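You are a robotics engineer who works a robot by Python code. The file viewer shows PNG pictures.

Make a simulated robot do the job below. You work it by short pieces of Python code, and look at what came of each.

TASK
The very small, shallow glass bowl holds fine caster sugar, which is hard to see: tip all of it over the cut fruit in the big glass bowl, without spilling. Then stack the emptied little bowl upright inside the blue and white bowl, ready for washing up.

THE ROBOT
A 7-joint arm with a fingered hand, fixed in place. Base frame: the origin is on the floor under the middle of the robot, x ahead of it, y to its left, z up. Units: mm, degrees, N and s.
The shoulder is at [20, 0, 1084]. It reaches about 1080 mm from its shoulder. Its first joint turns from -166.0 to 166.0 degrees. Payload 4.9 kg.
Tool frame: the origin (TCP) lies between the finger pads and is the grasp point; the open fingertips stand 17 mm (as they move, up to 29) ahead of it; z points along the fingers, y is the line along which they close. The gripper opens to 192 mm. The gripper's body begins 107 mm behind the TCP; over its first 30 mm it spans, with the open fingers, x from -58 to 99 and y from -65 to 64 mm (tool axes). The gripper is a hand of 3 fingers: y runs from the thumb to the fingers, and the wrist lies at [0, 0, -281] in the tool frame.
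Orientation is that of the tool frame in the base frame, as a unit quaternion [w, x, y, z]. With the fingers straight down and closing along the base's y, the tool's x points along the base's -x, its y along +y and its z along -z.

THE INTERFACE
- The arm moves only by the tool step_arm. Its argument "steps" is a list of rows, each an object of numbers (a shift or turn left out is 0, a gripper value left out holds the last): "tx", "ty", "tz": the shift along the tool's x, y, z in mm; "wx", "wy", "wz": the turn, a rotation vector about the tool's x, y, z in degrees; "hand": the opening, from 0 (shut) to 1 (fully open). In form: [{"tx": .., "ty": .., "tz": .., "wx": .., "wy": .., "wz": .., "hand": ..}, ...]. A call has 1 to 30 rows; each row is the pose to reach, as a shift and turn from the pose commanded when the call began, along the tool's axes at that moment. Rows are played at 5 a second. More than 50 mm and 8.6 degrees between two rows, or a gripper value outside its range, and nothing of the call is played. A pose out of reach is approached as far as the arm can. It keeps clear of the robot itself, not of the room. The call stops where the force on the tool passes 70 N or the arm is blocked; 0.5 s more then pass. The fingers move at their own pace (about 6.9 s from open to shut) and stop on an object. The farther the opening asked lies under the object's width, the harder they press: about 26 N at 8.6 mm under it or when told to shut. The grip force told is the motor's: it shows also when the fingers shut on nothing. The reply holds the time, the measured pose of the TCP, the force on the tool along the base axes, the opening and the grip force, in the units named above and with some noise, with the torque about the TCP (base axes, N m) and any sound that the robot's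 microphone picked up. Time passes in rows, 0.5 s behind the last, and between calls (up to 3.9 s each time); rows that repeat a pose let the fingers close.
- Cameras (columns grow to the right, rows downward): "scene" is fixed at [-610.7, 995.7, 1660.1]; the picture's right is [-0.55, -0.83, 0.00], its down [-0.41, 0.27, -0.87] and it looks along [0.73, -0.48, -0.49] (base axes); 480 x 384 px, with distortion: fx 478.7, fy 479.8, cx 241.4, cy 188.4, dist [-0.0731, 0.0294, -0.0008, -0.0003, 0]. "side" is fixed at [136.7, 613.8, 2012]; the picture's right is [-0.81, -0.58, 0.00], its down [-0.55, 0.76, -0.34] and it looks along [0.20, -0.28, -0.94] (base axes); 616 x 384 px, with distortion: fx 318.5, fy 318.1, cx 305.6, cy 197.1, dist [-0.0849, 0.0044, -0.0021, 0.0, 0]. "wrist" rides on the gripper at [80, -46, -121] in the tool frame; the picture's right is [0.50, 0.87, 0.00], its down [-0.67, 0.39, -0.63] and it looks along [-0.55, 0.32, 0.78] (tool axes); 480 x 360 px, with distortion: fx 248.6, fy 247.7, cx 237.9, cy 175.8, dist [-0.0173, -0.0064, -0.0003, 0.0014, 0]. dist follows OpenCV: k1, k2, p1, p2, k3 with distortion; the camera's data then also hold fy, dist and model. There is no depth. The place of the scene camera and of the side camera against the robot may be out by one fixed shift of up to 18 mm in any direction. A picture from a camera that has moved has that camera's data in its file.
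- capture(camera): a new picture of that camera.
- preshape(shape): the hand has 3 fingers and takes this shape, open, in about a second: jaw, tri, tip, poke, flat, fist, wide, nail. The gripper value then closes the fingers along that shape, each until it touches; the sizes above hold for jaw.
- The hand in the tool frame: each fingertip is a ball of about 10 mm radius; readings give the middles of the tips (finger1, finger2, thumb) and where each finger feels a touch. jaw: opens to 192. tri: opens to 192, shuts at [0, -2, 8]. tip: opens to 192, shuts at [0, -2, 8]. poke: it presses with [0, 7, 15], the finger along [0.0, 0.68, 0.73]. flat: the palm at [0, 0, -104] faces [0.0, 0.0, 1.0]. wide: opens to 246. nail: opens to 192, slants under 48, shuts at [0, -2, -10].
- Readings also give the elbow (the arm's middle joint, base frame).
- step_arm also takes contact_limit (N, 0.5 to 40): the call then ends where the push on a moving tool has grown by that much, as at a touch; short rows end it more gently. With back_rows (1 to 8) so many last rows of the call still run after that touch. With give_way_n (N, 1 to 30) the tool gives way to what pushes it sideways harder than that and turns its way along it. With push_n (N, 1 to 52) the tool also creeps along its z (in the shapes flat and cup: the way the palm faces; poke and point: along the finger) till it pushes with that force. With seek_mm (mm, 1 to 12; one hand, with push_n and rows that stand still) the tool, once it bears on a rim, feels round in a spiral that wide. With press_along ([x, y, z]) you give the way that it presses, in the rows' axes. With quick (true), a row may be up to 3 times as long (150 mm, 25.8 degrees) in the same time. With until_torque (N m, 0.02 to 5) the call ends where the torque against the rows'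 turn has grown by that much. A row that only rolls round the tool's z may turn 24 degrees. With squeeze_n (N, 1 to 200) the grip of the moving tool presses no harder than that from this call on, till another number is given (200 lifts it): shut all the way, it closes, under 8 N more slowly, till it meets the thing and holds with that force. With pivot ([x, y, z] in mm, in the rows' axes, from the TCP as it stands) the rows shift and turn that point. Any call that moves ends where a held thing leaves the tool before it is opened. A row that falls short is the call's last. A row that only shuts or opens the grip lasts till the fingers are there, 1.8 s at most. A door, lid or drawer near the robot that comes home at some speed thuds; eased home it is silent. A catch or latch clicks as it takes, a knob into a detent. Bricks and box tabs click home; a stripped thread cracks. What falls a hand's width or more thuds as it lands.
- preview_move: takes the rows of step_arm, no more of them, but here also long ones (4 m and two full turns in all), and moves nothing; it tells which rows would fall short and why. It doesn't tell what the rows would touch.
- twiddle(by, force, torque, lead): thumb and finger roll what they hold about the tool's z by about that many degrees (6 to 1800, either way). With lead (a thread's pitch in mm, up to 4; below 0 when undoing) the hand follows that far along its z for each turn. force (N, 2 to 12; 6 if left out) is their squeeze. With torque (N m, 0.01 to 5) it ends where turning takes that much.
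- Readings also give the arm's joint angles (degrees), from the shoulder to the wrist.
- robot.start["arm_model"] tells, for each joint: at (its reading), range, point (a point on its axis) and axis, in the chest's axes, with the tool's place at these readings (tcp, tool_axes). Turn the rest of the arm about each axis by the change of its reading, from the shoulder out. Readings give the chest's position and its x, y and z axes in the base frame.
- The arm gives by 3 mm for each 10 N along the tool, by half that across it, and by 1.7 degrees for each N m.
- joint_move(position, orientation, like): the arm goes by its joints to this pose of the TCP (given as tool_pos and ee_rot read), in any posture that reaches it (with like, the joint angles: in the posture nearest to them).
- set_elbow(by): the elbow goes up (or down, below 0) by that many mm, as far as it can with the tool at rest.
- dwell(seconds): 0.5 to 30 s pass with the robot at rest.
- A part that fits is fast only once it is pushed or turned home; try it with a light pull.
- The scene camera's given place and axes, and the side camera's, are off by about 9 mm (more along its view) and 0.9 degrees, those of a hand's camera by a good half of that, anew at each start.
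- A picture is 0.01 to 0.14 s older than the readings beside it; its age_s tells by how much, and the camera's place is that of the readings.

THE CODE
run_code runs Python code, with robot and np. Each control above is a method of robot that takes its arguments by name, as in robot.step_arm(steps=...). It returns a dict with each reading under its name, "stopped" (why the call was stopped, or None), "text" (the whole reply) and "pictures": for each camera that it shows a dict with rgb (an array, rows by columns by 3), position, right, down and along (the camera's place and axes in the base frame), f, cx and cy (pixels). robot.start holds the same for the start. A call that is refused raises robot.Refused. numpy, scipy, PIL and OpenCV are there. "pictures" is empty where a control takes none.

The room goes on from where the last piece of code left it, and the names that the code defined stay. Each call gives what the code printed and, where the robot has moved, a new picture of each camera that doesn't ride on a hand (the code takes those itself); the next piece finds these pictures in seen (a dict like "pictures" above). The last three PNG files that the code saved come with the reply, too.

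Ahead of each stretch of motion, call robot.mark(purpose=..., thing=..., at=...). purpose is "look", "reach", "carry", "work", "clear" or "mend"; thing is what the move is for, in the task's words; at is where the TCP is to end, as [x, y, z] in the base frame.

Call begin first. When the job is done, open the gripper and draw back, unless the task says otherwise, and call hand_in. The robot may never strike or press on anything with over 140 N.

Request:
begin()

```text
The code runs in /workdir/runs/start0.
t: 0.0
tool_pos: [582.2, -142.2, 1175.1]
ee_rot: [0.0, 0.0, 1.0, 0.0]
ft_force: [1.4, 0.2, -1.0]
moment: [-0.01, -0.01, 0.0]
grip_width: 191.6
grasp_force: 0.0
shape: jaw
fingertips: [[90.4, 52.5, 8.1], [-91.3, 52.8, 7.8], [0.1, -106.4, 7.7]]
joint angles: [7.4, 19.1, -0.2, 70.6, 0.0, 90.5, -97.4]
elbow: [174.9, -20.8, 1412.1]
chest position: [0.7, -0.7, 1083.5]
chest axes: [[1.0, 0.0, -0.0001], [0.0, 1.0, 0.0], [0.0001, 0.0, 1.0]]
at 0 s; pictures: scene, side
```

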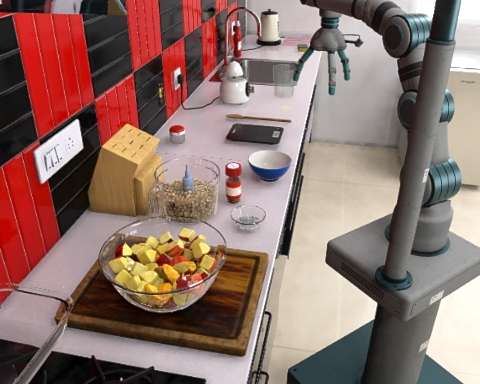

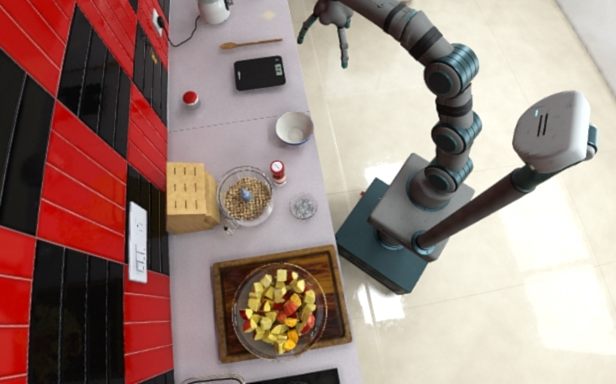

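```python
import cv2, json
from PIL import Image
print(robot.start.keys())
for k,v in robot.start.items():
    if k!='pictures': print(k, v)
P=robot.start['pictures']
for k,p in P.items():
    print(k,{a:b for a,b in p.items() if a!='rgb'})
def crop(p,box,s,name):
    im=Image.fromarray(p['rgb'] if isinstance(p,dict) else p).crop(box)
    im=im.resize((im.width*s,im.height*s),Image.BICUBIC); im.save(name)
crop(P['scene'],(180,130,320,260),7,'a.png')
crop(P['side'],(230,100,350,240),7,'b.png')
w=robot.capture(camera='wrist')
print({a:b for a,b in w['pictures']['wrist'].items() if a!='rgb'})
crop(w['pictures']['wrist'],(0,0,480,360),2,'c.png')
```

```text
dict_keys(['stopped', 'text', 't', 'tool_pos', 'ee_rot', 'ft_force', 'moment', 'grip_width', 'grasp_force', 'shape', 'fingertips', 'joint angles', 'elbow', 'chest position', 'chest axes', 'pictures', 'arm_model'])
stopped None
text t: 0.0
tool_pos: [582.2, -142.2, 1175.1]
ee_rot: [0.0, 0.0, 1.0, 0.0]
ft_force: [1.4, 0.2, -1.0]
moment: [-0.01, -0.01, 0.0]
grip_width: 191.6
grasp_force: 0.0
shape: jaw
fingertips: [[90.4, 52.5, 8.1], [-91.3, 52.8, 7.8], [0.1, -106.4, 7.7]]
joint angles: [7.4, 19.1, -0.2, 70.6, 0.0, 90.5, -97.4]
elbow: [174.9, -20.8, 1412.1]
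chest position: [0.7, -0.7, 1083.5]
chest axes: [[1.0, 0.0, -0.0001], [0.0, 1.0, 0.0], [0.0001, 0.0, 1.0]]
t 0.0
tool_pos [582.2, -142.2, 1175.1]
ee_rot [0.0, 0.0, 1.0, 0.0]
ft_force [1.4, 0.2, -1.0]
moment [-0.01, -0.01, 0.0]
grip_width 191.6
grasp_force 0.0
shape jaw
fingertips [[90.4, 52.5, 8.1], [-91.3, 52.8, 7.8], [0.1, -106.4, 7.7]]
joint angles [7.4, 19.1, -0.2, 70.6, 0.0, 90.5, -97.4]
elbow [174.9, -20.8, 1412.1]
chest position [0.7, -0.7, 1083.5]
chest axes [[1.0, 0.0, -0.0001], [0.0, 1.0, 0.0], [0.0001, 0.0, 1.0]]
arm_model {'at': [7.37, 19.11, -0.21, 70.6, 0.0, 90.49, -97.36], 'range': [[-164.0, 164.0], [-84.0, 118.0], [-26.0, 95.0], [2.0, 147.0], [-164.0, 164.0], [-115.0, 115.0], [-172.0, 172.0]], 'point': [[19.9, 0.0, -173.2], [19.9, 0.0, 0.2], [78.6, -7.6, 171.1], [173.9, -19.9, 329.4], [307.3, -37.2, 370.2], [582.6, -141.6, 372.7], [582.6, -141.6, 302.7]], 'axis': [[0.0001, 0.0, -1.0], [0.1282, 0.9917, 0.0], [0.1282, 0.9917, 0.0], [0.1282, 0.9917, 0.0], [0.9917, -0.1282, 0.0086], [0.1282, 0.9917, 0.0], [0.0001, 0.0, -1.0]], 'slides': [False, False, False, False, False, False, False], 'tcp': [582.6, -141.6, 91.5], 'tool_axes': [[-1.0, 0.0, -0.0001], [0.0, 1.0, 0.0], [0.0001, 0.0, -1.0]]}
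scene {'position': array([-610.7,  995.7, 1660.1]), 'right': array([-0.5523, -0.8336,  0.    ]), 'down': array([-0.4071,  0.2697, -0.8727]), 'along': array([ 0.7275, -0.482 , -0.4883]), 'f': 478.7, 'cx': 241.4, 'cy': 188.4, 'fy': 479.8, 'dist': array([-0.0731,  0.0294, -0.0008, -0.0003,  0.    ]), 'model': 'radial', 'age_s': 0.031}
wrist {'position': array([ 501.5, -187.5, 1296. ]), 'right': array([-0.5004,  0.8658, -0.0015]), 'down': array([0.6712, 0.389 , 0.631 ]), 'along': array([ 0.5469,  0.3148, -0.7758]), 'f': 248.6, 'cx': 237.9, 'cy': 175.8, 'fy': 247.7, 'dist': array([-0.0173, -0.0064, -0.0003,  0.0014,  0.    ]), 'model': 'radial', 'age_s': 0.033}
side {'position': array([ 136.7,  613.8, 2012. ]), 'right': array([-0.8134, -0.5817,  0.    ]), 'down': array([-0.5461,  0.7636, -0.3446]), 'along': array([ 0.2005, -0.2803, -0.9388]), 'f': 318.5, 'cx': 305.6, 'cy': 197.1, 'fy': 318.1, 'dist': array([-0.0849,  0.0044, -0.0021,  0.    ,  0.    ]), 'model': 'radial', 'age_s': 0.049}
{'position': array([ 501.5, -187.5, 1296. ]), 'right': array([-0.5004,  0.8658, -0.0015]), 'down': array([0.6712, 0.389 , 0.631 ]), 'along': array([ 0.5469,  0.3148, -0.7758]), 'f': 248.6, 'cx': 237.9, 'cy': 175.8, 'fy': 247.7, 'dist': array([-0.0173, -0.0064, -0.0003,  0.0014,  0.    ]), 'model': 'radial', 'age_s': 0.033}
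at 0 s; pictures: a.png, b.png, c.png
```

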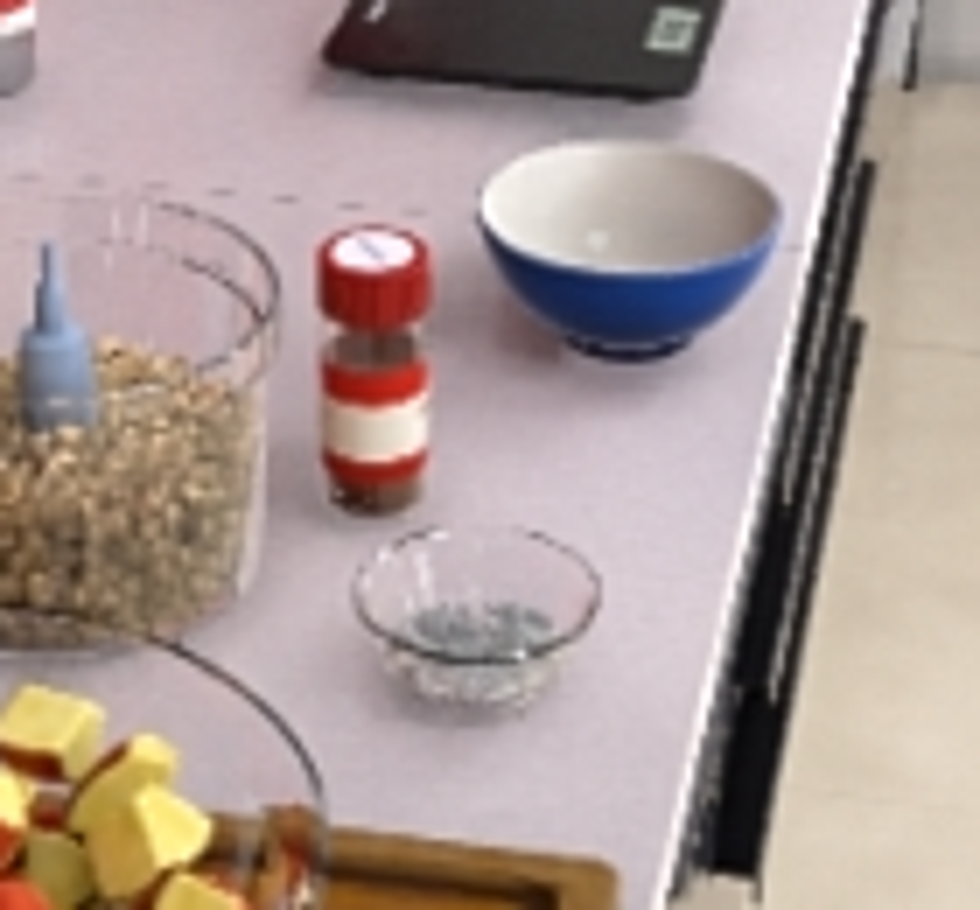

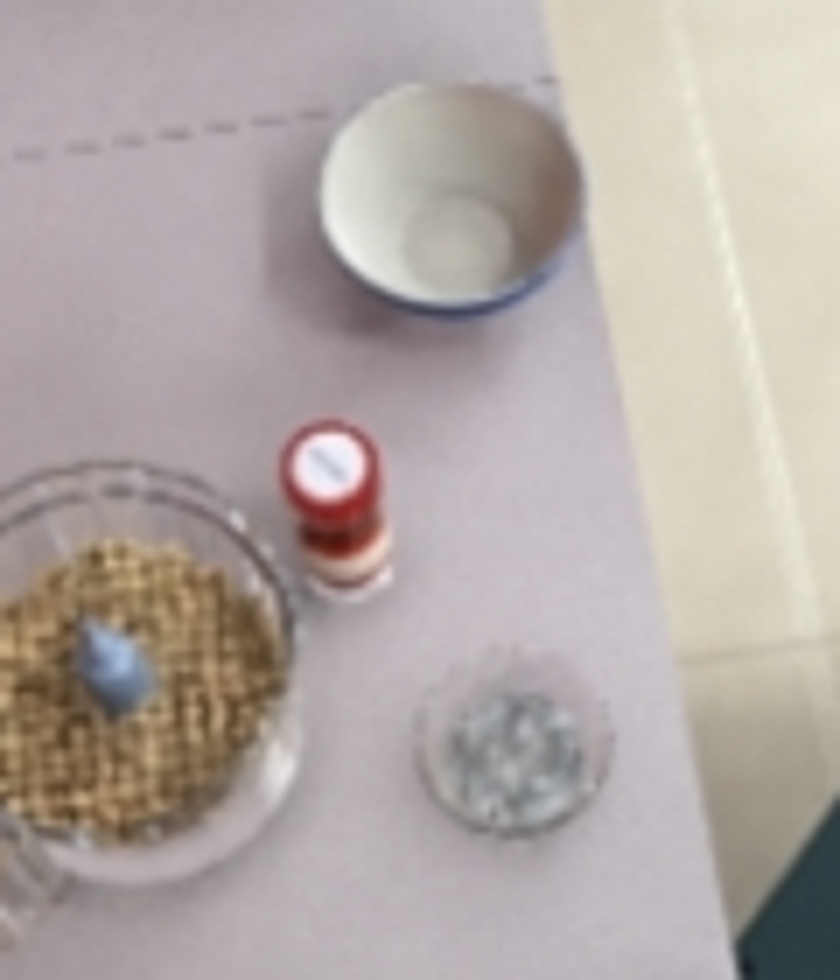

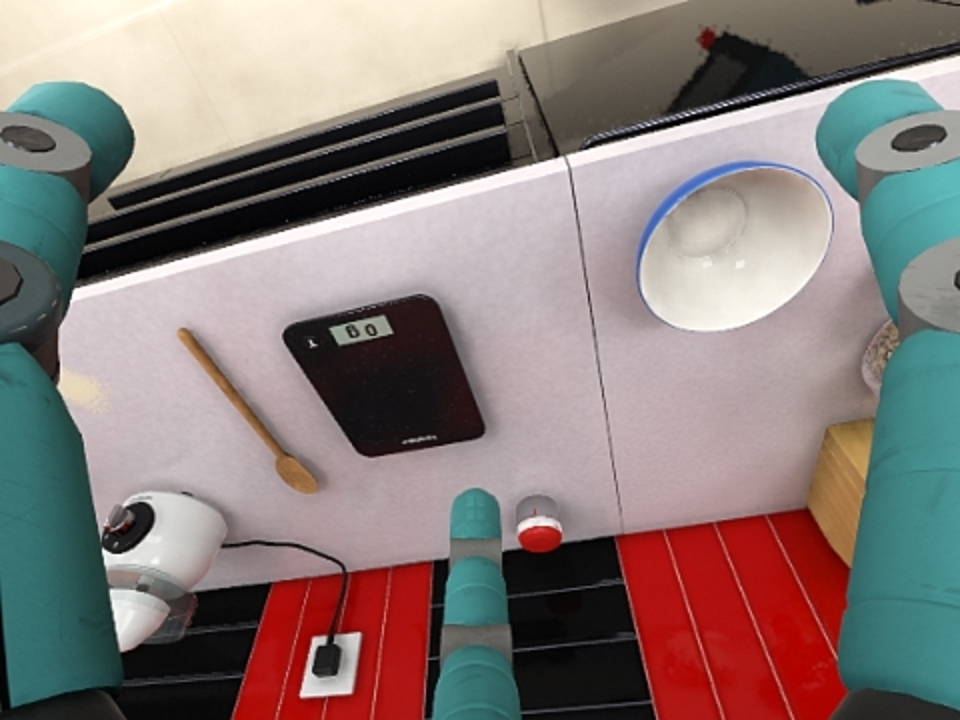

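```python
from scipy.spatial.transform import Rotation as Rot
from scipy.optimize import least_squares
from PIL import ImageDraw
def K(p): return np.array([[p['f'],0,p['cx']],[0,p['fy'],p['cy']],[0,0,1.]])
def RM(p): return np.array([p['right'],p['down'],p['along']],float)
def ray(p,uv):
    n=cv2.undistortPoints(np.array(uv,float).reshape(-1,1,2),K(p),np.array(p['dist'],float)).reshape(-1,2)
    d=np.c_[n,np.ones(len(n))]@RM(p)
    return d/np.linalg.norm(d,axis=1,keepdims=True)
def proj(p,X):
    Xc=(np.array(X,float).reshape(-1,3)-p['position'])@RM(p).T
    return cv2.projectPoints(Xc,np.zeros(3),np.zeros(3),K(p),np.array(p['dist'],float))[0].reshape(-1,2)
def tri(obs):
    A=np.zeros((3,3));b=np.zeros(3)
    for p,uv in obs:
        d=ray(p,uv)[0];M=np.eye(3)-np.outer(d,d);A+=M;b+=M@p['position']
    X=np.linalg.solve(A,b)
    return X.round(1),[ (proj(p,X)[0]-uv).round(1) for p,uv in obs]
def onz(p,uv,z):
    d=ray(p,uv); return p['position']+d*((z-p['position'][2])/d[:,2:3])
sc,sd=P['scene'],P['side']; w0=w['pictures']['wrist']
A=lambda x,y:(180+(x+.5)/7-.5,130+(y+.5)/7-.5)
B=lambda x,y:(230+(x+.5)/7-.5,100+(y+.5)/7-.5)
C=lambda x,y:((x+.5)/2-.5,(y+.5)/2-.5)
print('small rim',tri([(sc,A(477,592)),(sd,B(513,740))]))
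print('spice top',tri([(sc,A(373,250)),(sd,B(329,465))]))
print('blue rim',tri([(sc,A(630,207)),(sd,B(452,196))]))
print('blue rim',tri([(sc,A(630,207)),(sd,B(452,196)),(w0,C(735,248))]))
print('proc top',tri([(sc,A(47,243)),(sd,B(88,628))]))
print('redjar',tri([(sc,(177,128.5)),(sd,(189.5,97)),(w0,C(540,537))]))
crop(sc,(60,180,300,370),4,'a.png')
crop(sd,(190,220,370,384),5,'b.png')
crop(sc,(200,0,480,200),4,'c.png')
```

```text
small rim (array([363.6, 321.8, 912.2]), [array([ 1.8, -0.3]), array([-1.3,  0.6])])
spice top (array([ 505.6,  281.4, 1001.1]), [array([ 1.7, -0.2]), array([-1.4,  0.7])])
blue rim (array([570.5,  91.3, 945.6]), [array([ 1.4, -0.3]), array([-1.1,  0.5])])
blue rim (array([567.4,  87.7, 941.1]), [array([2.7, 1. ]), array([0.1, 0.9]), array([-1.2,  7. ])])
proc top (array([ 536. ,  425.6, 1031. ]), [array([ 1.7, -0.1]), array([-1.4,  0.7])])
redjar (array([1023.4,  214.7,  925. ]), [array([2. , 1.6]), array([-0.6,  1.2]), array([-0.7,  3.8])])
at 0 s; pictures: a.png, b.png, c.png
```

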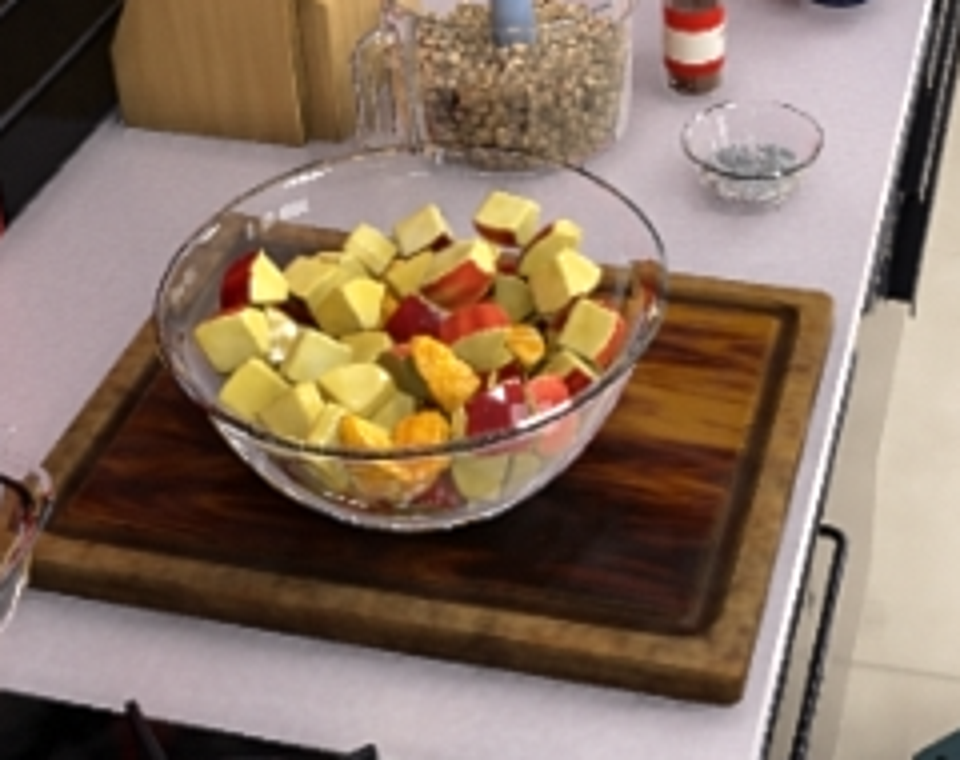

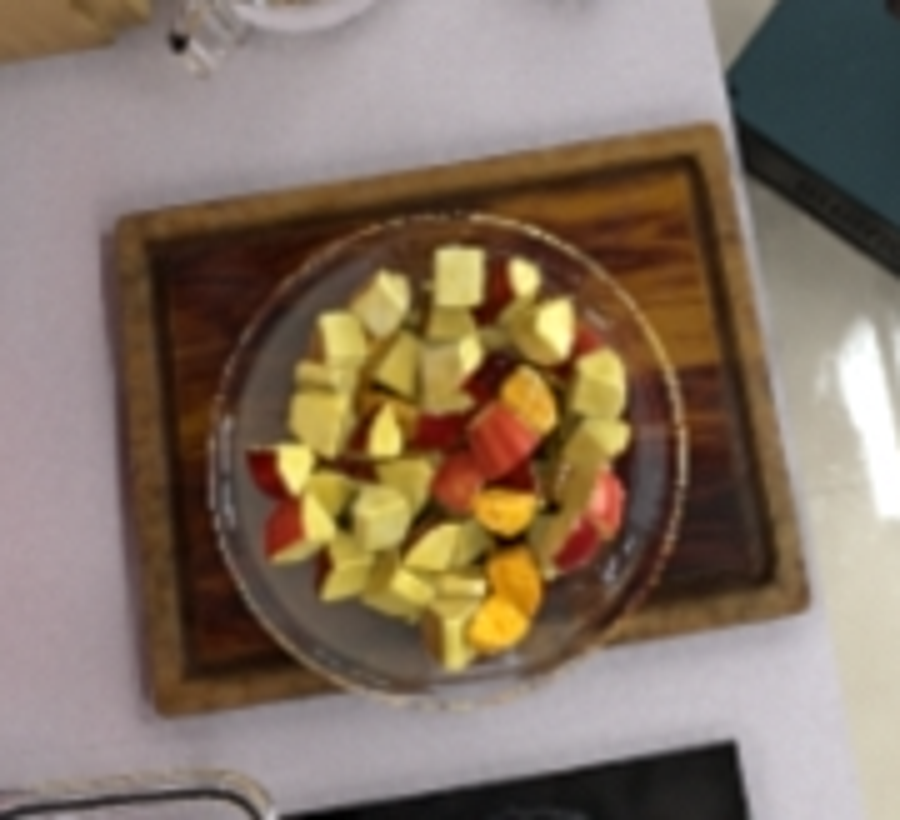

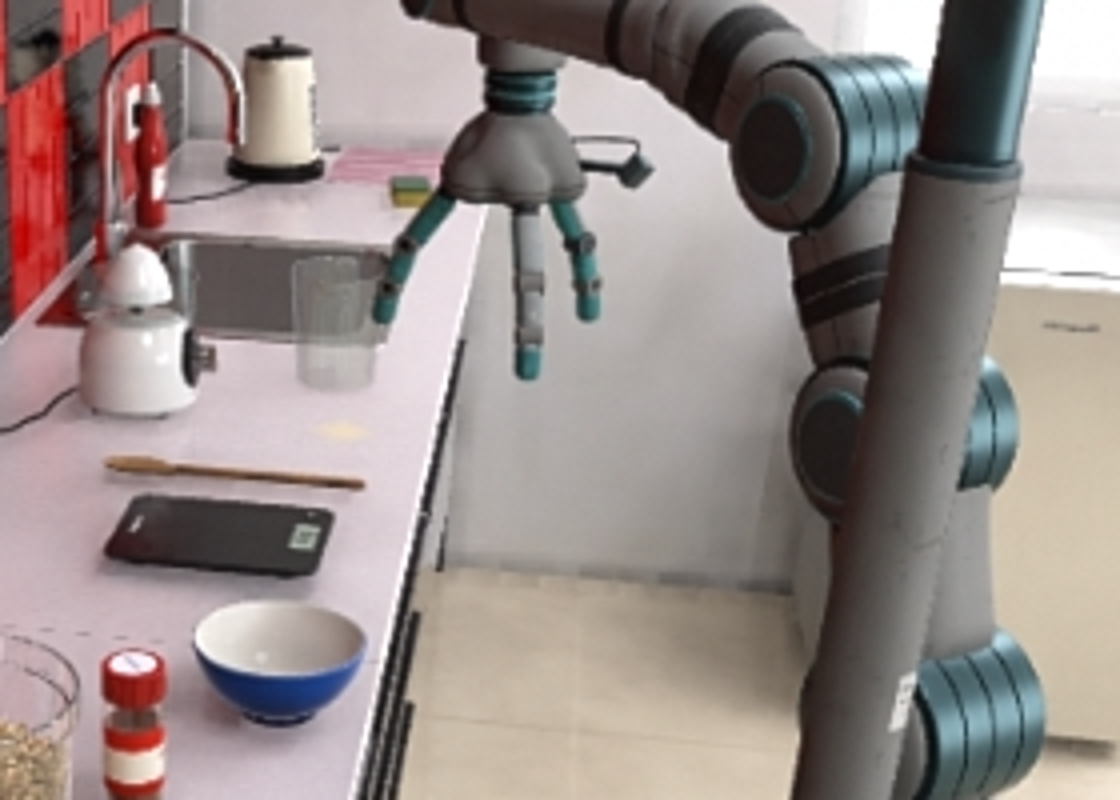

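```python
def avg(cam,n=6):
    ps=[robot.capture(camera=cam)['pictures'][cam] for _ in range(n)]
    p=dict(ps[-1]); p['rgb']=np.mean([q['rgb'].astype(float) for q in ps],0).round().astype(np.uint8)
    for k in ['position','right','down','along']: p[k]=np.mean([q[k] for q in ps],0)
    return p
sc=avg('scene');sd=avg('side');w0=avg('wrist')
r=robot.capture(camera='side'); print(r['text'])
def Rq(q): return Rot.from_quat([q[1],q[2],q[3],q[0]]).as_matrix()
st=robot.start
tips0=np.array(st['tool_pos'])+np.array(st['fingertips'])@Rq(st['ee_rot']).T
print(tips0); print(proj(sc,tips0),proj(sd,tips0),proj(w0,tips0))
def show(p,box,s,name,pts=None,lines=None,grid=0):
    im=Image.fromarray(p['rgb']).crop(box); im=im.resize((im.width*s,im.height*s),Image.BICUBIC)
    d=ImageDraw.Draw(im)
    T=lambda uv:((uv[0]-box[0]+.5)*s-.5,(uv[1]-box[1]+.5)*s-.5)
    if pts is not None:
        for uv in pts:
            x,y=T(uv); d.ellipse([x-1.5,y-1.5,x+1.5,y+1.5],fill=(0,255,0))
    if lines is not None:
        for L in lines: d.line([T(uv) for uv in L],fill=(0,255,0))
    im.save(name)
show(sc,(280,40,370,110),10,'a.png',proj(sc,tips0))
show(sd,(280,0,370,80),10,'b.png',proj(sd,tips0))
show(w0,(0,0,480,360),3,'c.png',proj(w0,tips0))
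```

```text
taken
[[ 491.8  -89.7 1167. ]
 [ 673.5  -89.4 1167.3]
 [ 582.1 -248.6 1167.4]]
[[331.37004444  93.5037154 ]
 [296.2082061   79.94248636]
 [346.7209387   79.23162775]] [[341.21837235  66.98194985]
 [297.74309059  43.58445049]
 [344.15955539  28.13830728]] [[413.61206335  78.57660733]
 [236.89786003 255.40197433]
 [ 55.82975563  76.52730255]]
at 0 s; pictures: a.png, b.png, c.png
```

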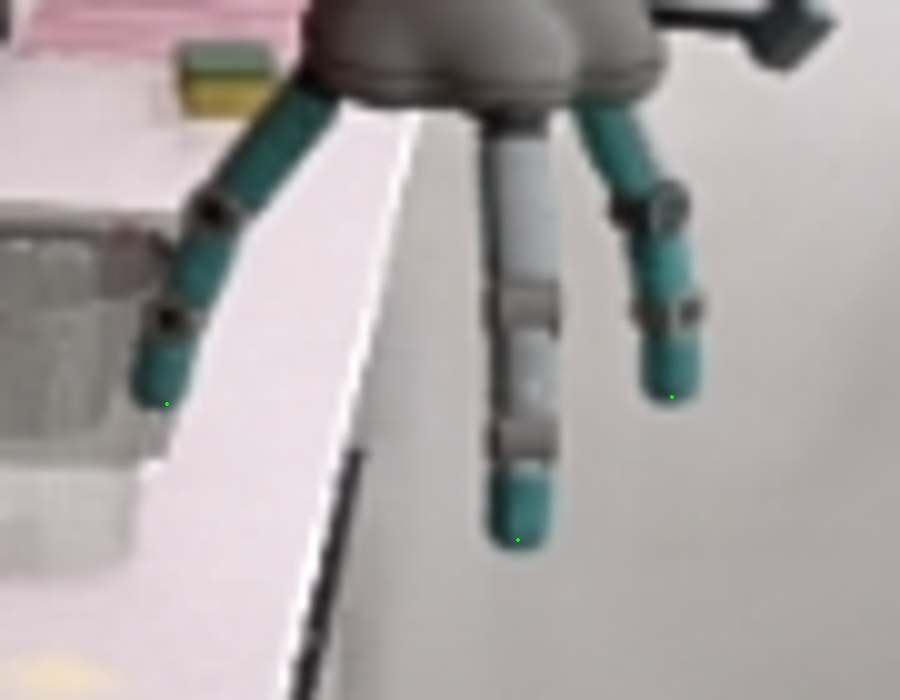

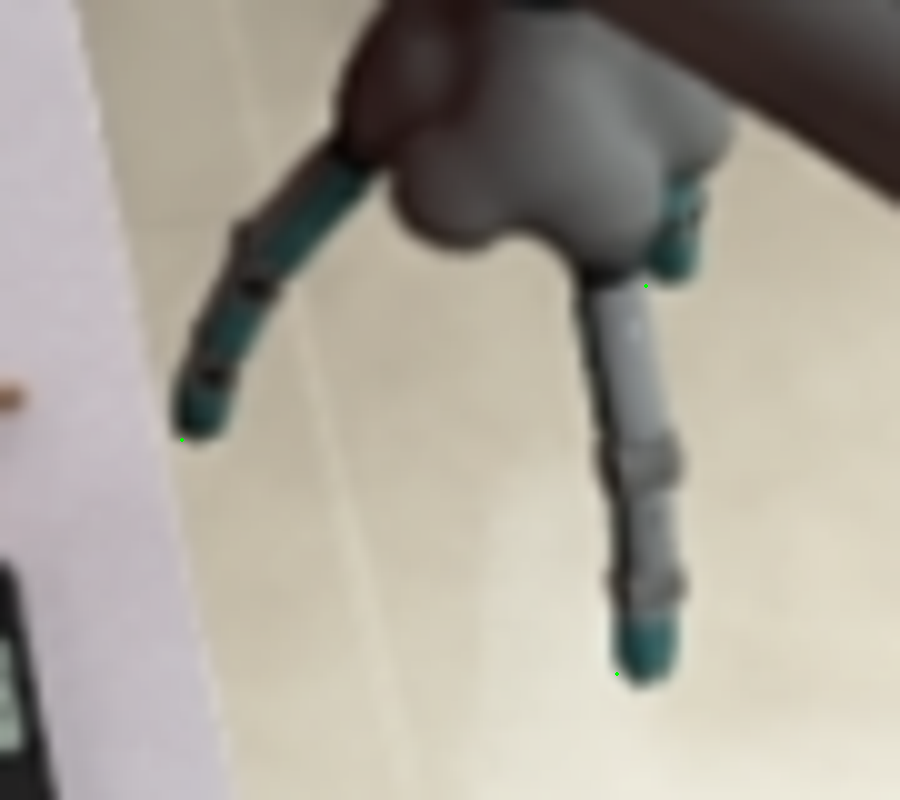

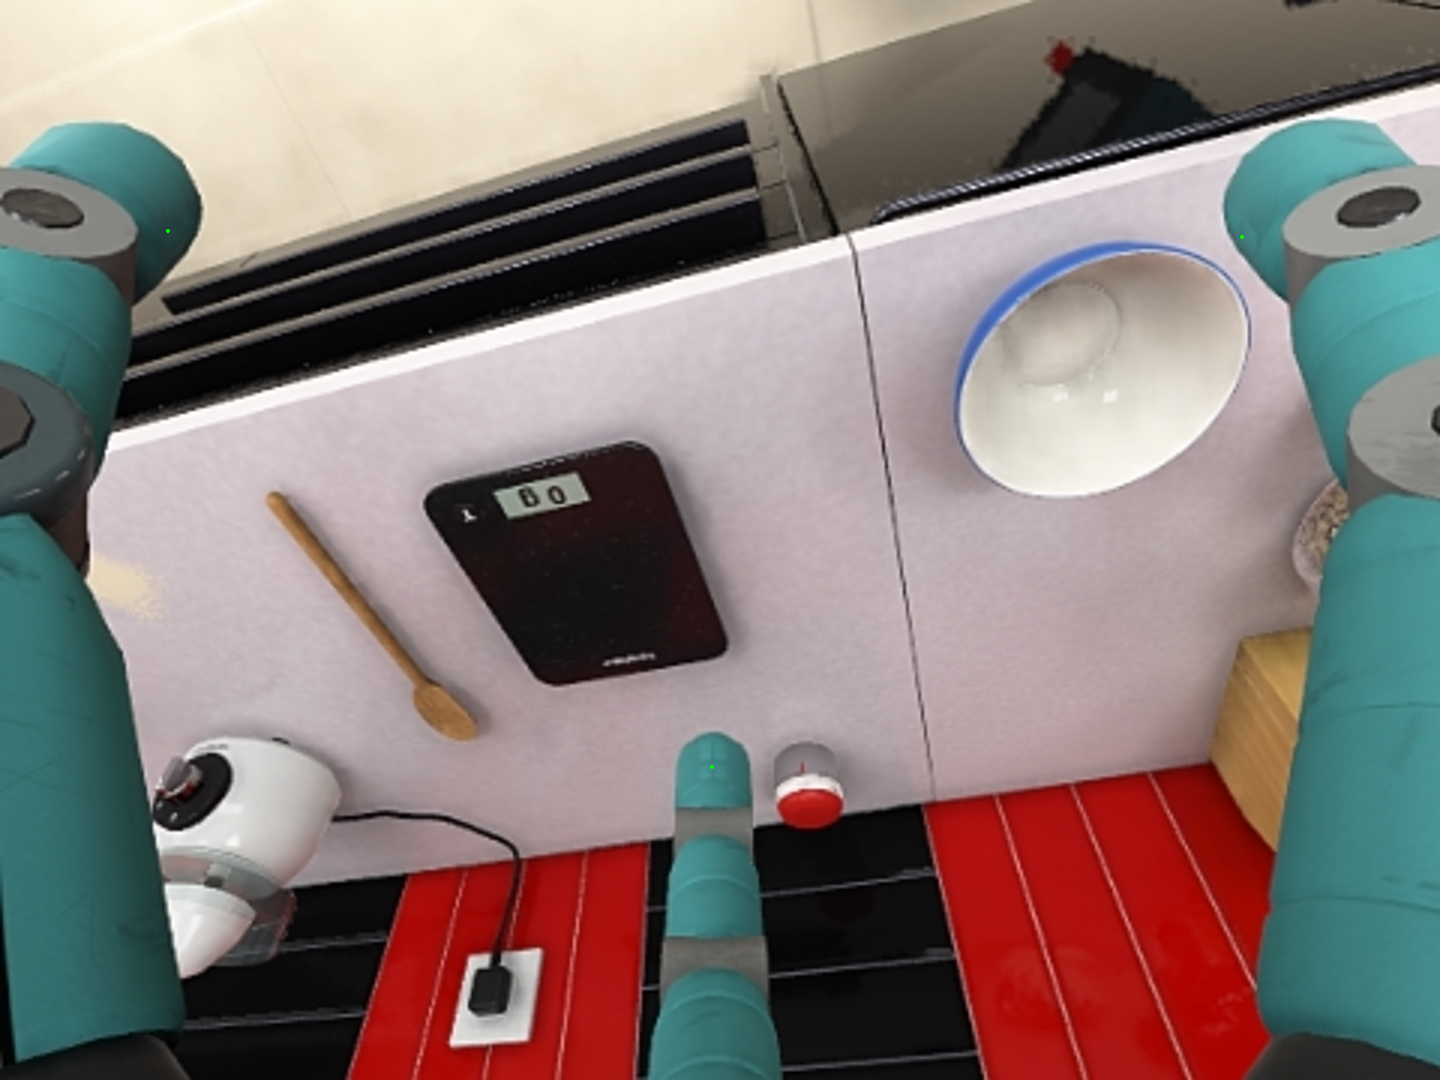

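```python
show(sc,(160,100,310,240),8,'a.png')
show(sd,(170,25,330,230),6,'b.png')
show(sc,(222,195,276,240),20,'c.png')
```

```text
at 0 s; pictures: a.png, b.png, c.png
```

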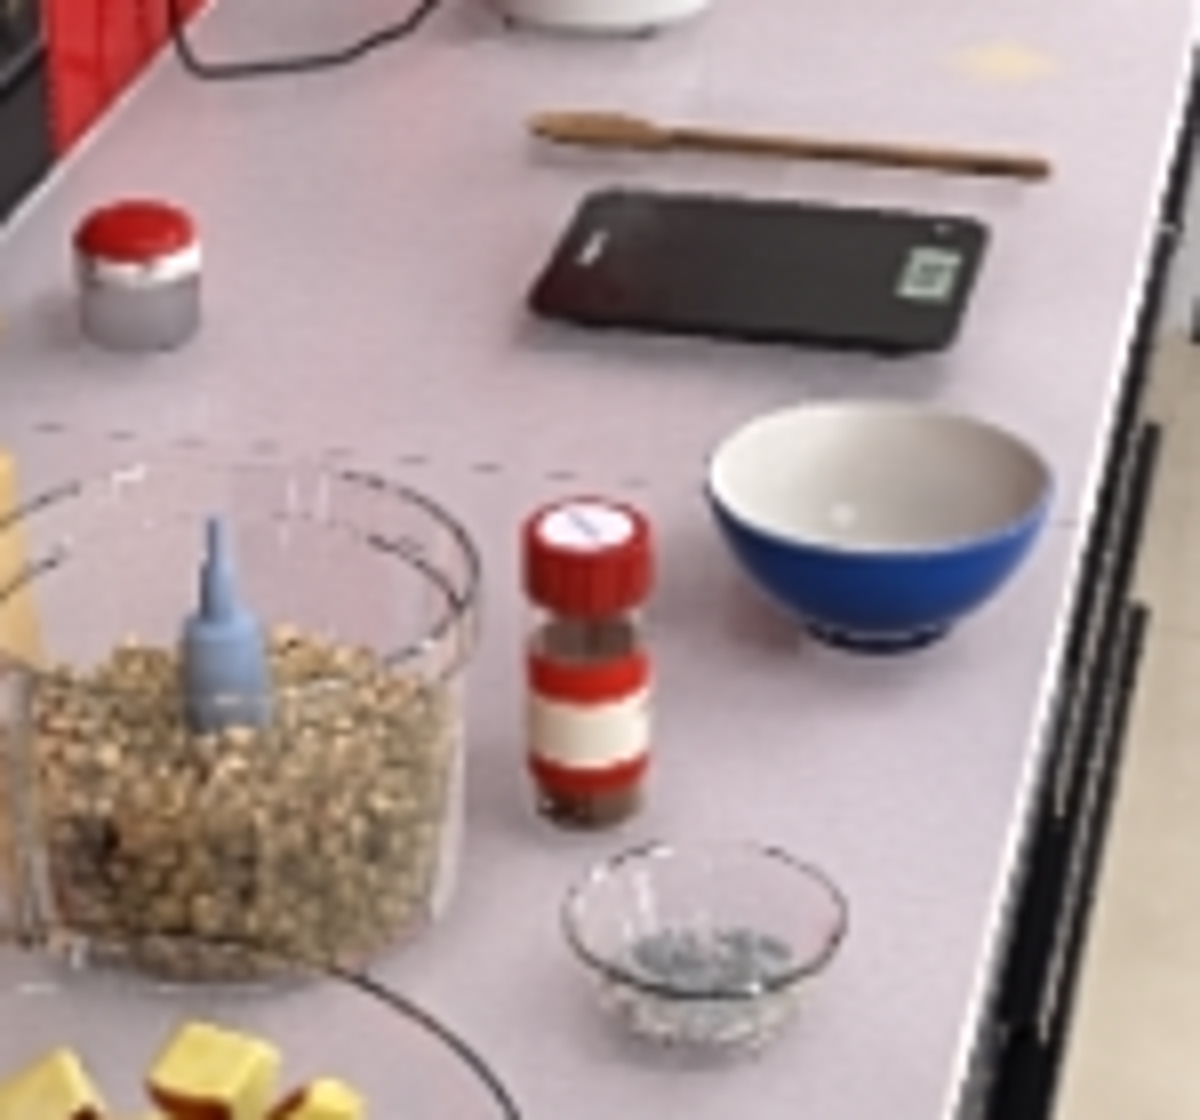

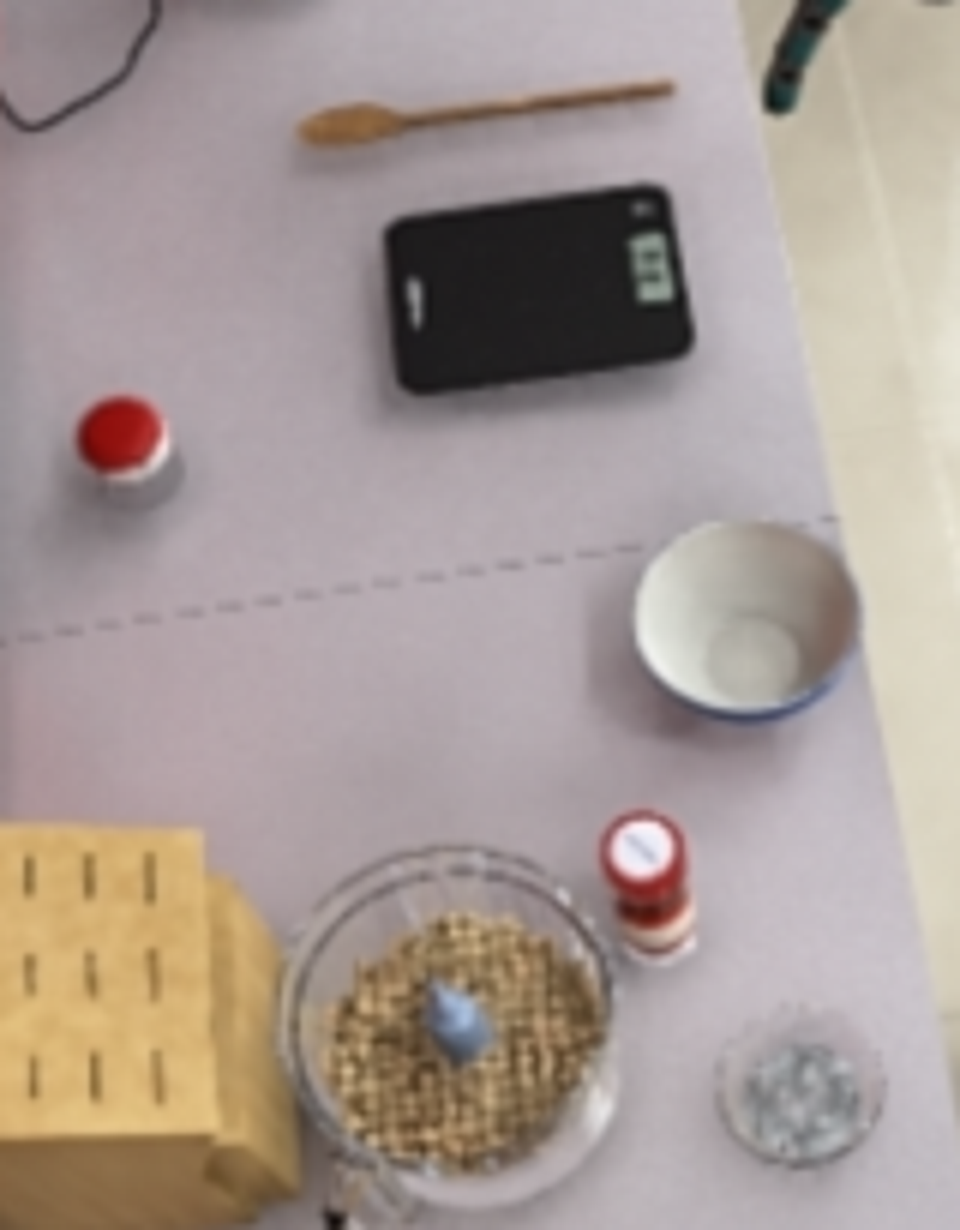

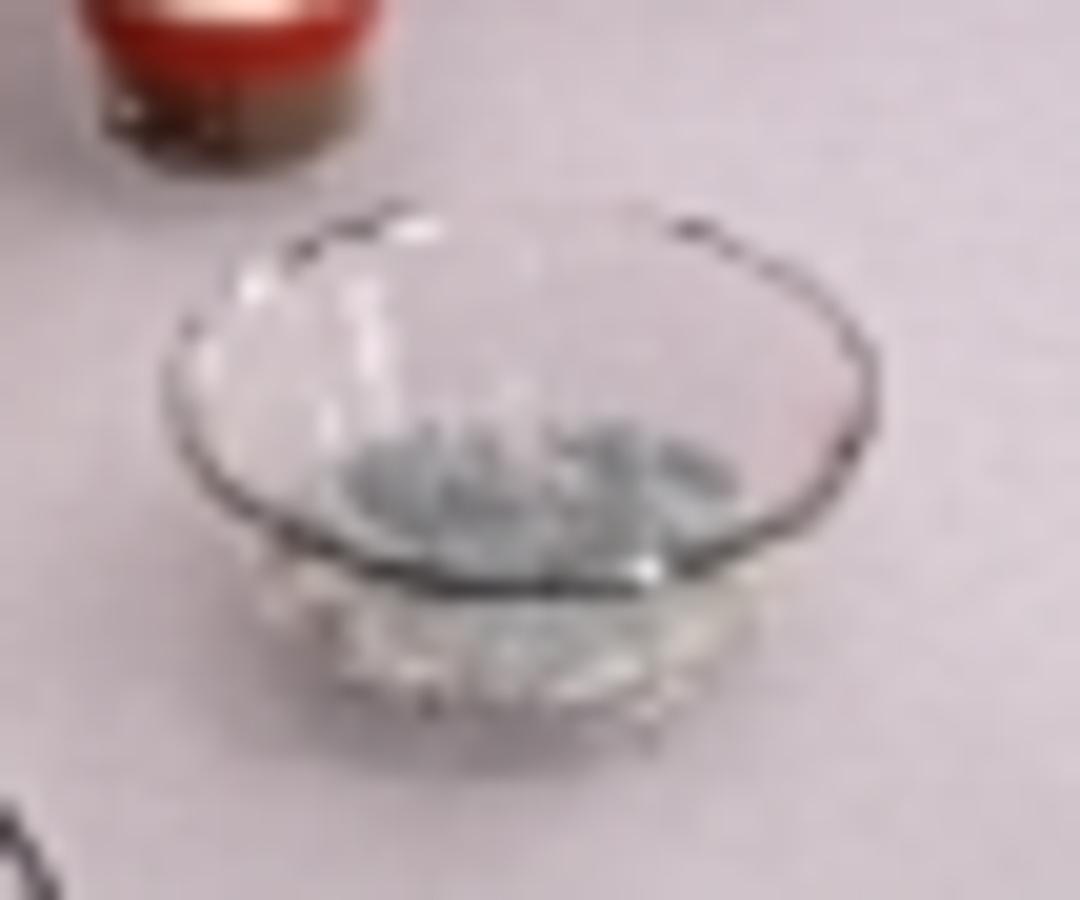

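```python
def Z(x0,y0,s): return lambda x,y:(x0+(x+.5)/s-.5,y0+(y+.5)/s-.5)
a8=Z(160,100,8);b6=Z(170,25,6);c3=Z(0,0,3);a10=Z(280,40,10);b10=Z(280,0,10);a4=Z(60,180,4);b5=Z(190,220,5);a20=Z(222,195,20)
cams={'sc':sc,'sd':sd,'w0':w0}
grp={'sc':0,'sd':1,'w0':2}
known=[('sc',tips0[0],a10(520,522)),('sc',tips0[1],a10(160,384)),('sc',tips0[2],a10(670,378)),
       ('sd',tips0[0],b10(645,656)),('sd',tips0[1],b10(200,414)),('sd',tips0[2],b10(673,257)),('w0',tips0[1],c3(713,767))]
feats={'disp':[('sc',a8(929,273)),('sd',b6(651,268)),('w0',c3(542,495))],
 'logo':[('sc',a8(591,248)),('sd',b6(414,301)),('w0',c3(629,659))],
 'btn':[('sc',a8(942,230)),('sd',b6(643,208)),('w0',c3(468,514))],
 'spoonend':[('sc',a8(1048,168)),('sd',b6(674,88)),('w0',c3(271,494))],
 'spoontip':[('sc',a8(528,126)),('sd',b6(299,131)),('w0',c3(470,738))],
 'redjar':[('sc',a8(135,228)),('sd',b6(121,433)),('w0',c3(810,808))],
 'spice':[('sc',a8(586,526)),('sd',b6(641,850))],
 'seam':[('sc',a8(1085,524)),('sd',b6(840,518)),('w0',c3(854,248))],
 'proc':[('sc',a8(215,518)),('sd',b6(436,984))],
 'board1':[('sc',a4(828,294)),('sd',b5(716,125))],
 'board2':[('sc',a4(743,672)),('sd',b5(807,608))],
}
circ={'small':[('sc',[a20(*q) for q in [(172,400),(190,325),(310,247),(390,215),(690,228),(790,275),(868,380),(850,450),(790,528),(700,570),(540,592),(400,575),(300,538),(215,480)]]),
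   ('sd',[b6(*q) for q in [(718,1095),(730,1130),(760,1155),(800,1165),(845,1150),(875,1118),(884,1085),(860,1030),(800,1007),(735,1040)]])],
 'blue':[('sc',[a8(*q) for q in [(706,475),(745,425),(800,405),(870,399),(960,410),(1025,442),(1054,482),(1020,525),(950,548),(880,552),(800,541),(735,513)]]),
   ('sd',[b6(*q) for q in [(634,615),(655,560),(700,527),(750,519),(810,537),(850,580),(860,620),(835,675),(790,705),(745,711),(690,695),(650,660)]]),
   ('w0',[c3(*q) for q in [(957,420),(985,474),(1060,497),(1150,474),(1220,410),(1250,330),(1222,268),(1150,250),(1070,268),(1000,322)]])],
 'big':[('sc',[a4(*q) for q in [(158,325),(190,245),(260,188),(340,156),(430,148),(560,163),(630,207),(665,280),(640,350),(570,408),(480,441),(370,455),(280,443),(200,400)]]),
   ('sd',[b5(*q) for q in [(212,470),(240,350),(330,247),(450,213),(560,243),(650,330),(686,450),(660,560),(580,660),(460,706),(340,685),(250,595)]])],
 'procrim':[('sc',[a8(*q) for q in [(0,522),(70,487),(360,478),(440,515),(478,580),(450,628),(400,656),(30,660)]]),
   ('sd',[b6(*q) for q in [(282,1010),(320,905),(390,855),(460,846),(550,885),(610,980),(310,1110)]])],
}
c0={'small':[363,322,912,46],'blue':[570,90,945,70],'big':[200,620,1000,150],'procrim':[536,425,1020,90]}
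def corr(p,v):
    q=dict(p);M=RM(p); M2=Rot.from_rotvec(np.radians(v[3:])).as_matrix()@M
    q['right'],q['down'],q['along']=M2; q['position']=p['position']+v[:3]@M; return q
def circle(c,n=180):
    t=np.linspace(0,2*np.pi,n+1); return np.c_[c[0]+c[3]*np.cos(t),c[1]+c[3]*np.sin(t),np.full(n+1,c[2])]
def cres(p,c,uvs):
    X=onz(p,uvs,c[2]); d=X[:,:2]-c[:2]; a=np.arctan2(d[:,1],d[:,0])
    f=lambda a:proj(p,np.c_[c[0]+c[3]*np.cos(a),c[1]+c[3]*np.sin(a),np.full(len(a),c[2])])
    u=f(a);t=f(a+.01)-u;t/=np.linalg.norm(t,axis=1,keepdims=True);e=np.array(uvs)-u
    return e[:,0]*t[:,1]-e[:,1]*t[:,0]
def BA():
    fk=list(feats);ck=list(circ)
    x0=np.r_[np.zeros(18),np.concatenate([tri([(cams[c],uv) for c,uv in feats[k]])[0] for k in fk]),np.concatenate([c0[k] for k in ck])]
    def unpack(x):
        cs={k:corr(cams[k],x[6*grp[k]:6*grp[k]+6]) for k in cams}
        F={k:x[18+3*i:21+3*i] for i,k in enumerate(fk)};o=18+3*len(fk)
        Cc={k:x[o+4*i:o+4*i+4] for i,k in enumerate(ck)}
        return cs,F,Cc
    def res(x):
        cs,F,Cc=unpack(x)
        r=[x[:18]/np.array([9,9,12,.6,.6,.6]*2+[3,3,4,.35,.35,.35])]
        for c,X,uv in known: r.append((proj(cs[c],X)[0]-uv)/.5)
        for k in fk:
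            for c,uv in feats[k]: r.append((proj(cs[c],F[k])[0]-uv)/.6)
        for k in ck:
            for c,uvs in circ[k]: r.append(cres(cs[c],Cc[k],uvs)/.7)
        return np.concatenate(r)
    s=least_squares(res,x0,loss='soft_l1',x_scale='jac')
    cov=np.linalg.inv(s.jac.T@s.jac);sg=np.sqrt(np.diag(cov))
    cs,F,Cc=unpack(s.x)
    print('cost',s.cost,len(s.fun),'\n',s.x[:18].reshape(3,6).round(2))
    for i,k in enumerate(fk): print(k,F[k].round(1),sg[18+3*i:21+3*i].round(1))
    o=18+3*len(fk)
    for i,k in enumerate(ck): print(k,Cc[k].round(1),sg[o+4*i:o+4*i+4].round(1))
    return cs,F,Cc,s.x[:18].reshape(3,6)
np.set_printoptions(suppress=True,linewidth=150)
cs,F,Cc,cv=BA()
show(cs['sc'],(80,130,310,330),5,'a.png',lines=[proj(cs['sc'],circle(c)) for c in Cc.values()])
show(cs['sd'],(200,100,350,370),4,'b.png',lines=[proj(cs['sd'],circle(c)) for c in Cc.values()])
```

```text
cost 23.22337098390483 189 
 [[-1.59 -3.55  8.29  0.34 -0.23  0.35]
 [-5.13  0.66  6.96  0.23  0.01  0.27]
 [-0.35  0.59  9.64  0.63 -0.01 -0.08]]
disp [ 830.6 -133.5  886.3] [3.3 2.  3.9]
logo [955.6  -8.  885.1] [4.1 2.3 3.9]
btn [ 869.4 -172.2  888.9] [3.9 2.2 4.1]
spoonend [ 937.1 -298.7  872.3] [5.6 3.8 5.5]
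spoontip [1142.5  -85.4  877.9] [6.3 2.9 5. ]
redjar [1025.4  217.5  920.5] [4.6 3.2 4.1]
spice [505.3 283.6 994.3] [3.8 3.6 4.1]
seam [594.3 -44.8 868.2] [2.1 1.8 3.1]
proc [ 537.8  424.9 1022.5] [4.2 3.9 4.3]
board1 [194.3 377.5 896. ] [4.1 4.1 4.6]
board2 [-38.1 602.7 895.7] [5.5 5.3 5.2]
small [363.  323.4 907.3  50.7] [3.2 3.4 3.5 0.7]
blue [574.   89.8 937.5  73.7] [2.  1.8 2.1 0.6]
big [ 206.5  658.9 1012.3  140.6] [4.3 5.  4.3 1.2]
procrim [537.5 424.7 999.9  95.1] [3.8 3.9 3.7 1.2]
at 0 s; pictures: a.png, b.png
```

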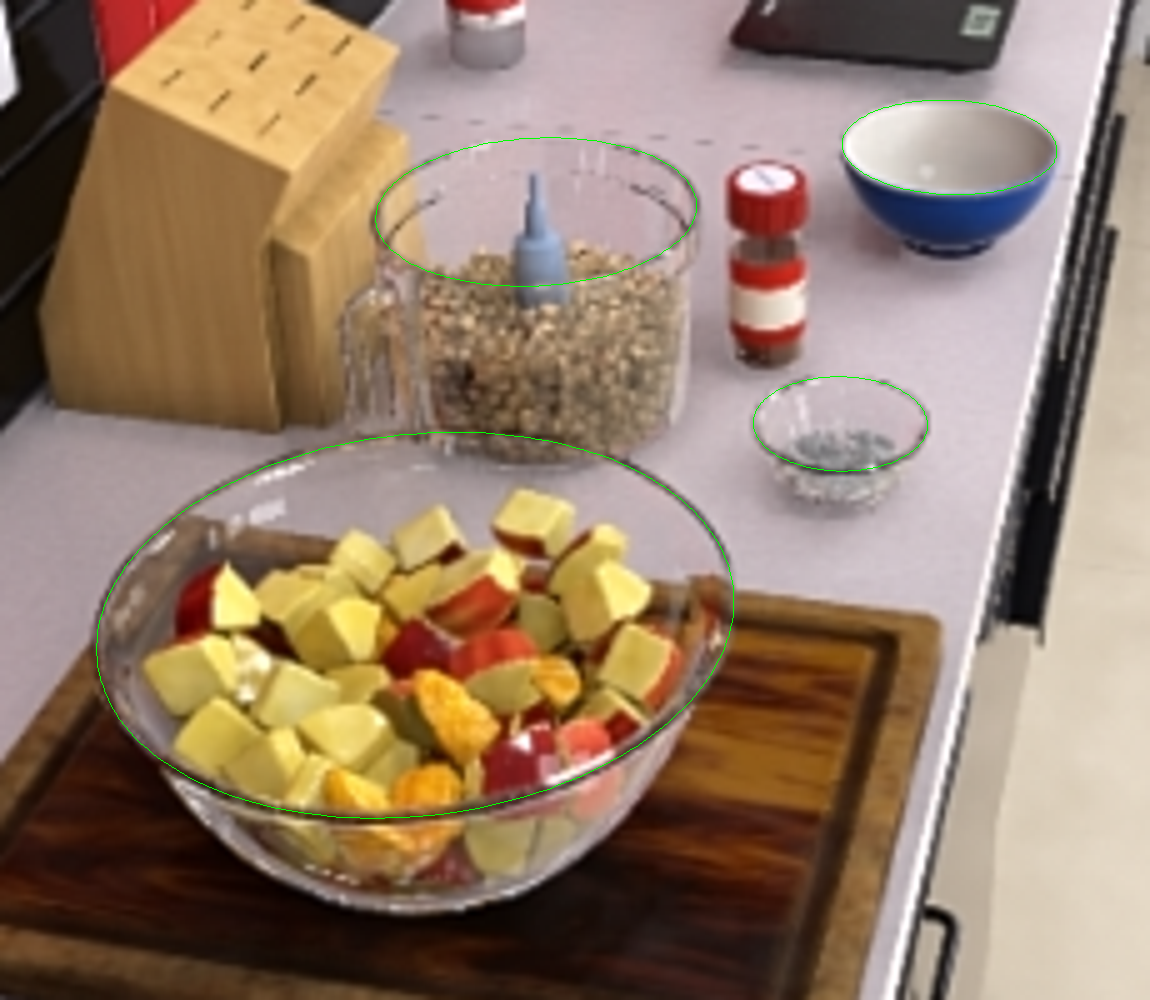

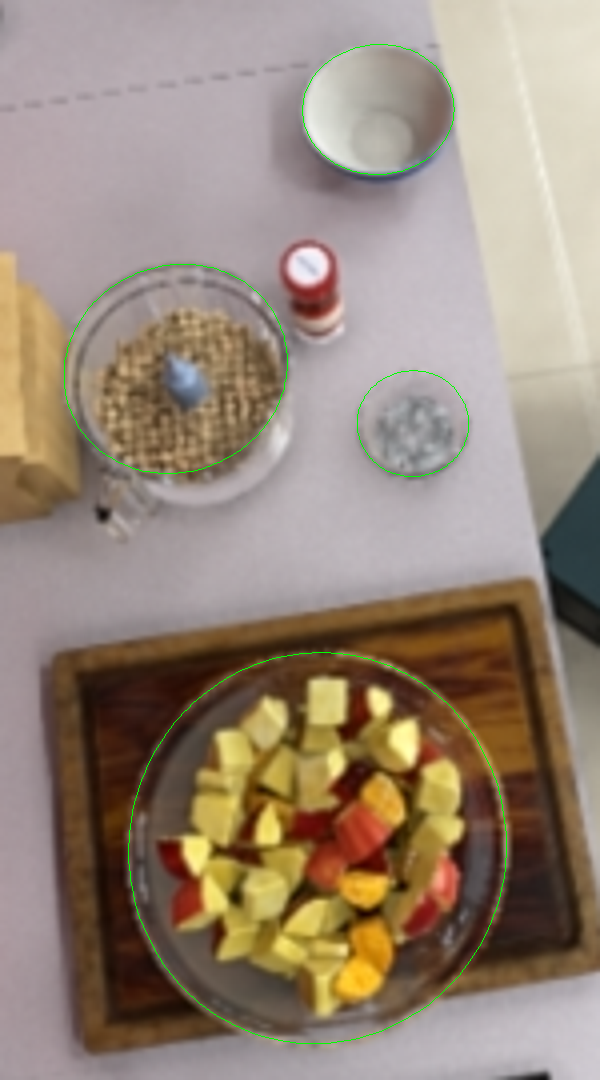

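```python
sc2=avg('scene',24); sd2=avg('side',24)
S=corr(sc2,cv[0]);D=corr(sd2,cv[1]);W0=cs['w0']
def enh(p,box,lo=1,hi=99.5):
    q=dict(p);a=p['rgb'].astype(float);c=a[box[1]:box[3],box[0]:box[2]]
    l,h=np.percentile(c,lo),np.percentile(c,hi)
    q['rgb']=np.clip((a-l)/(h-l)*255,0,255).astype(np.uint8);return q
box=(226,200,272,238)
sm=Cc['small']
show(enh(S,box,8),box,22,'a.png',pts=np.vstack([proj(S,circle([sm[0],sm[1],z,r],40)) for z,r in [(907.3,51),(869,25),(882,37)]]))
a5=Z(80,130,5);b4=Z(200,100,4)
print('fruit', tri([(S,a4(506,208)),(D,b5(459,275))]), tri([(S,a4(265,275)),(D,b5(292,468))]),tri([(S,a4(445,370)),(D,b5(505,511))]),tri([(S,a4(565,270)),(D,b5(553,325))]))
print('mast',tri([(S,(393,276)),(D,(424,243))]))
print('knife',tri([(S,a5(289,174)),(D,b6(218,1132))]),tri([(S,a5(398,47)),(D,b6(202,830))]))
# blue bowl's inner floor
print('blue floor',tri([(D,b6(753,660)),(W0,c3(1062,335))]))
bl=Cc['blue']
show(W0,(305,70,430,180),8,'b.png',pts=np.vstack([proj(W0,circle([bl[0],bl[1],z,r],40)) for z,r in [(937.5,73.7),(880,28)]]))
show(S,(243,143,298,188),18,'c.png',pts=np.vstack([proj(S,circle([bl[0],bl[1],z,r],60)) for z,r in [(937.5,73.7),(920,68),(900,57),(880,36),(869,32)]]))
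```

```text
fruit (array([265.7, 570.9, 995.4]), [array([ 0.2, -0. ]), array([-0.1,  0. ])]) (array([276.6, 721.8, 999. ]), [array([-0.2, -0. ]), array([ 0.1, -0.1])]) (array([158.6, 666.5, 986.6]), [array([-0.2,  0. ]), array([ 0.1, -0.1])]) (array([202. , 563.1, 985.8]), [array([ 1.3, -0.1]), array([-0.9,  0.5])])
mast (array([-65.4, 189.8, 913.7]), [array([ 0.2, -0. ]), array([-0.1,  0. ])])
knife (array([ 568.7,  563.3, 1046.9]), [array([0.4, 0. ]), array([-0.4,  0.2])]) (array([ 693.9,  436.8, 1048.9]), [array([ 0.4, -0. ]), array([-0.3,  0.1])])
blue floor (array([572.2,  89. , 878.5]), [array([0.1, 0.1]), array([-0.1,  0.3])])
at 0 s; pictures: a.png, b.png, c.png
```

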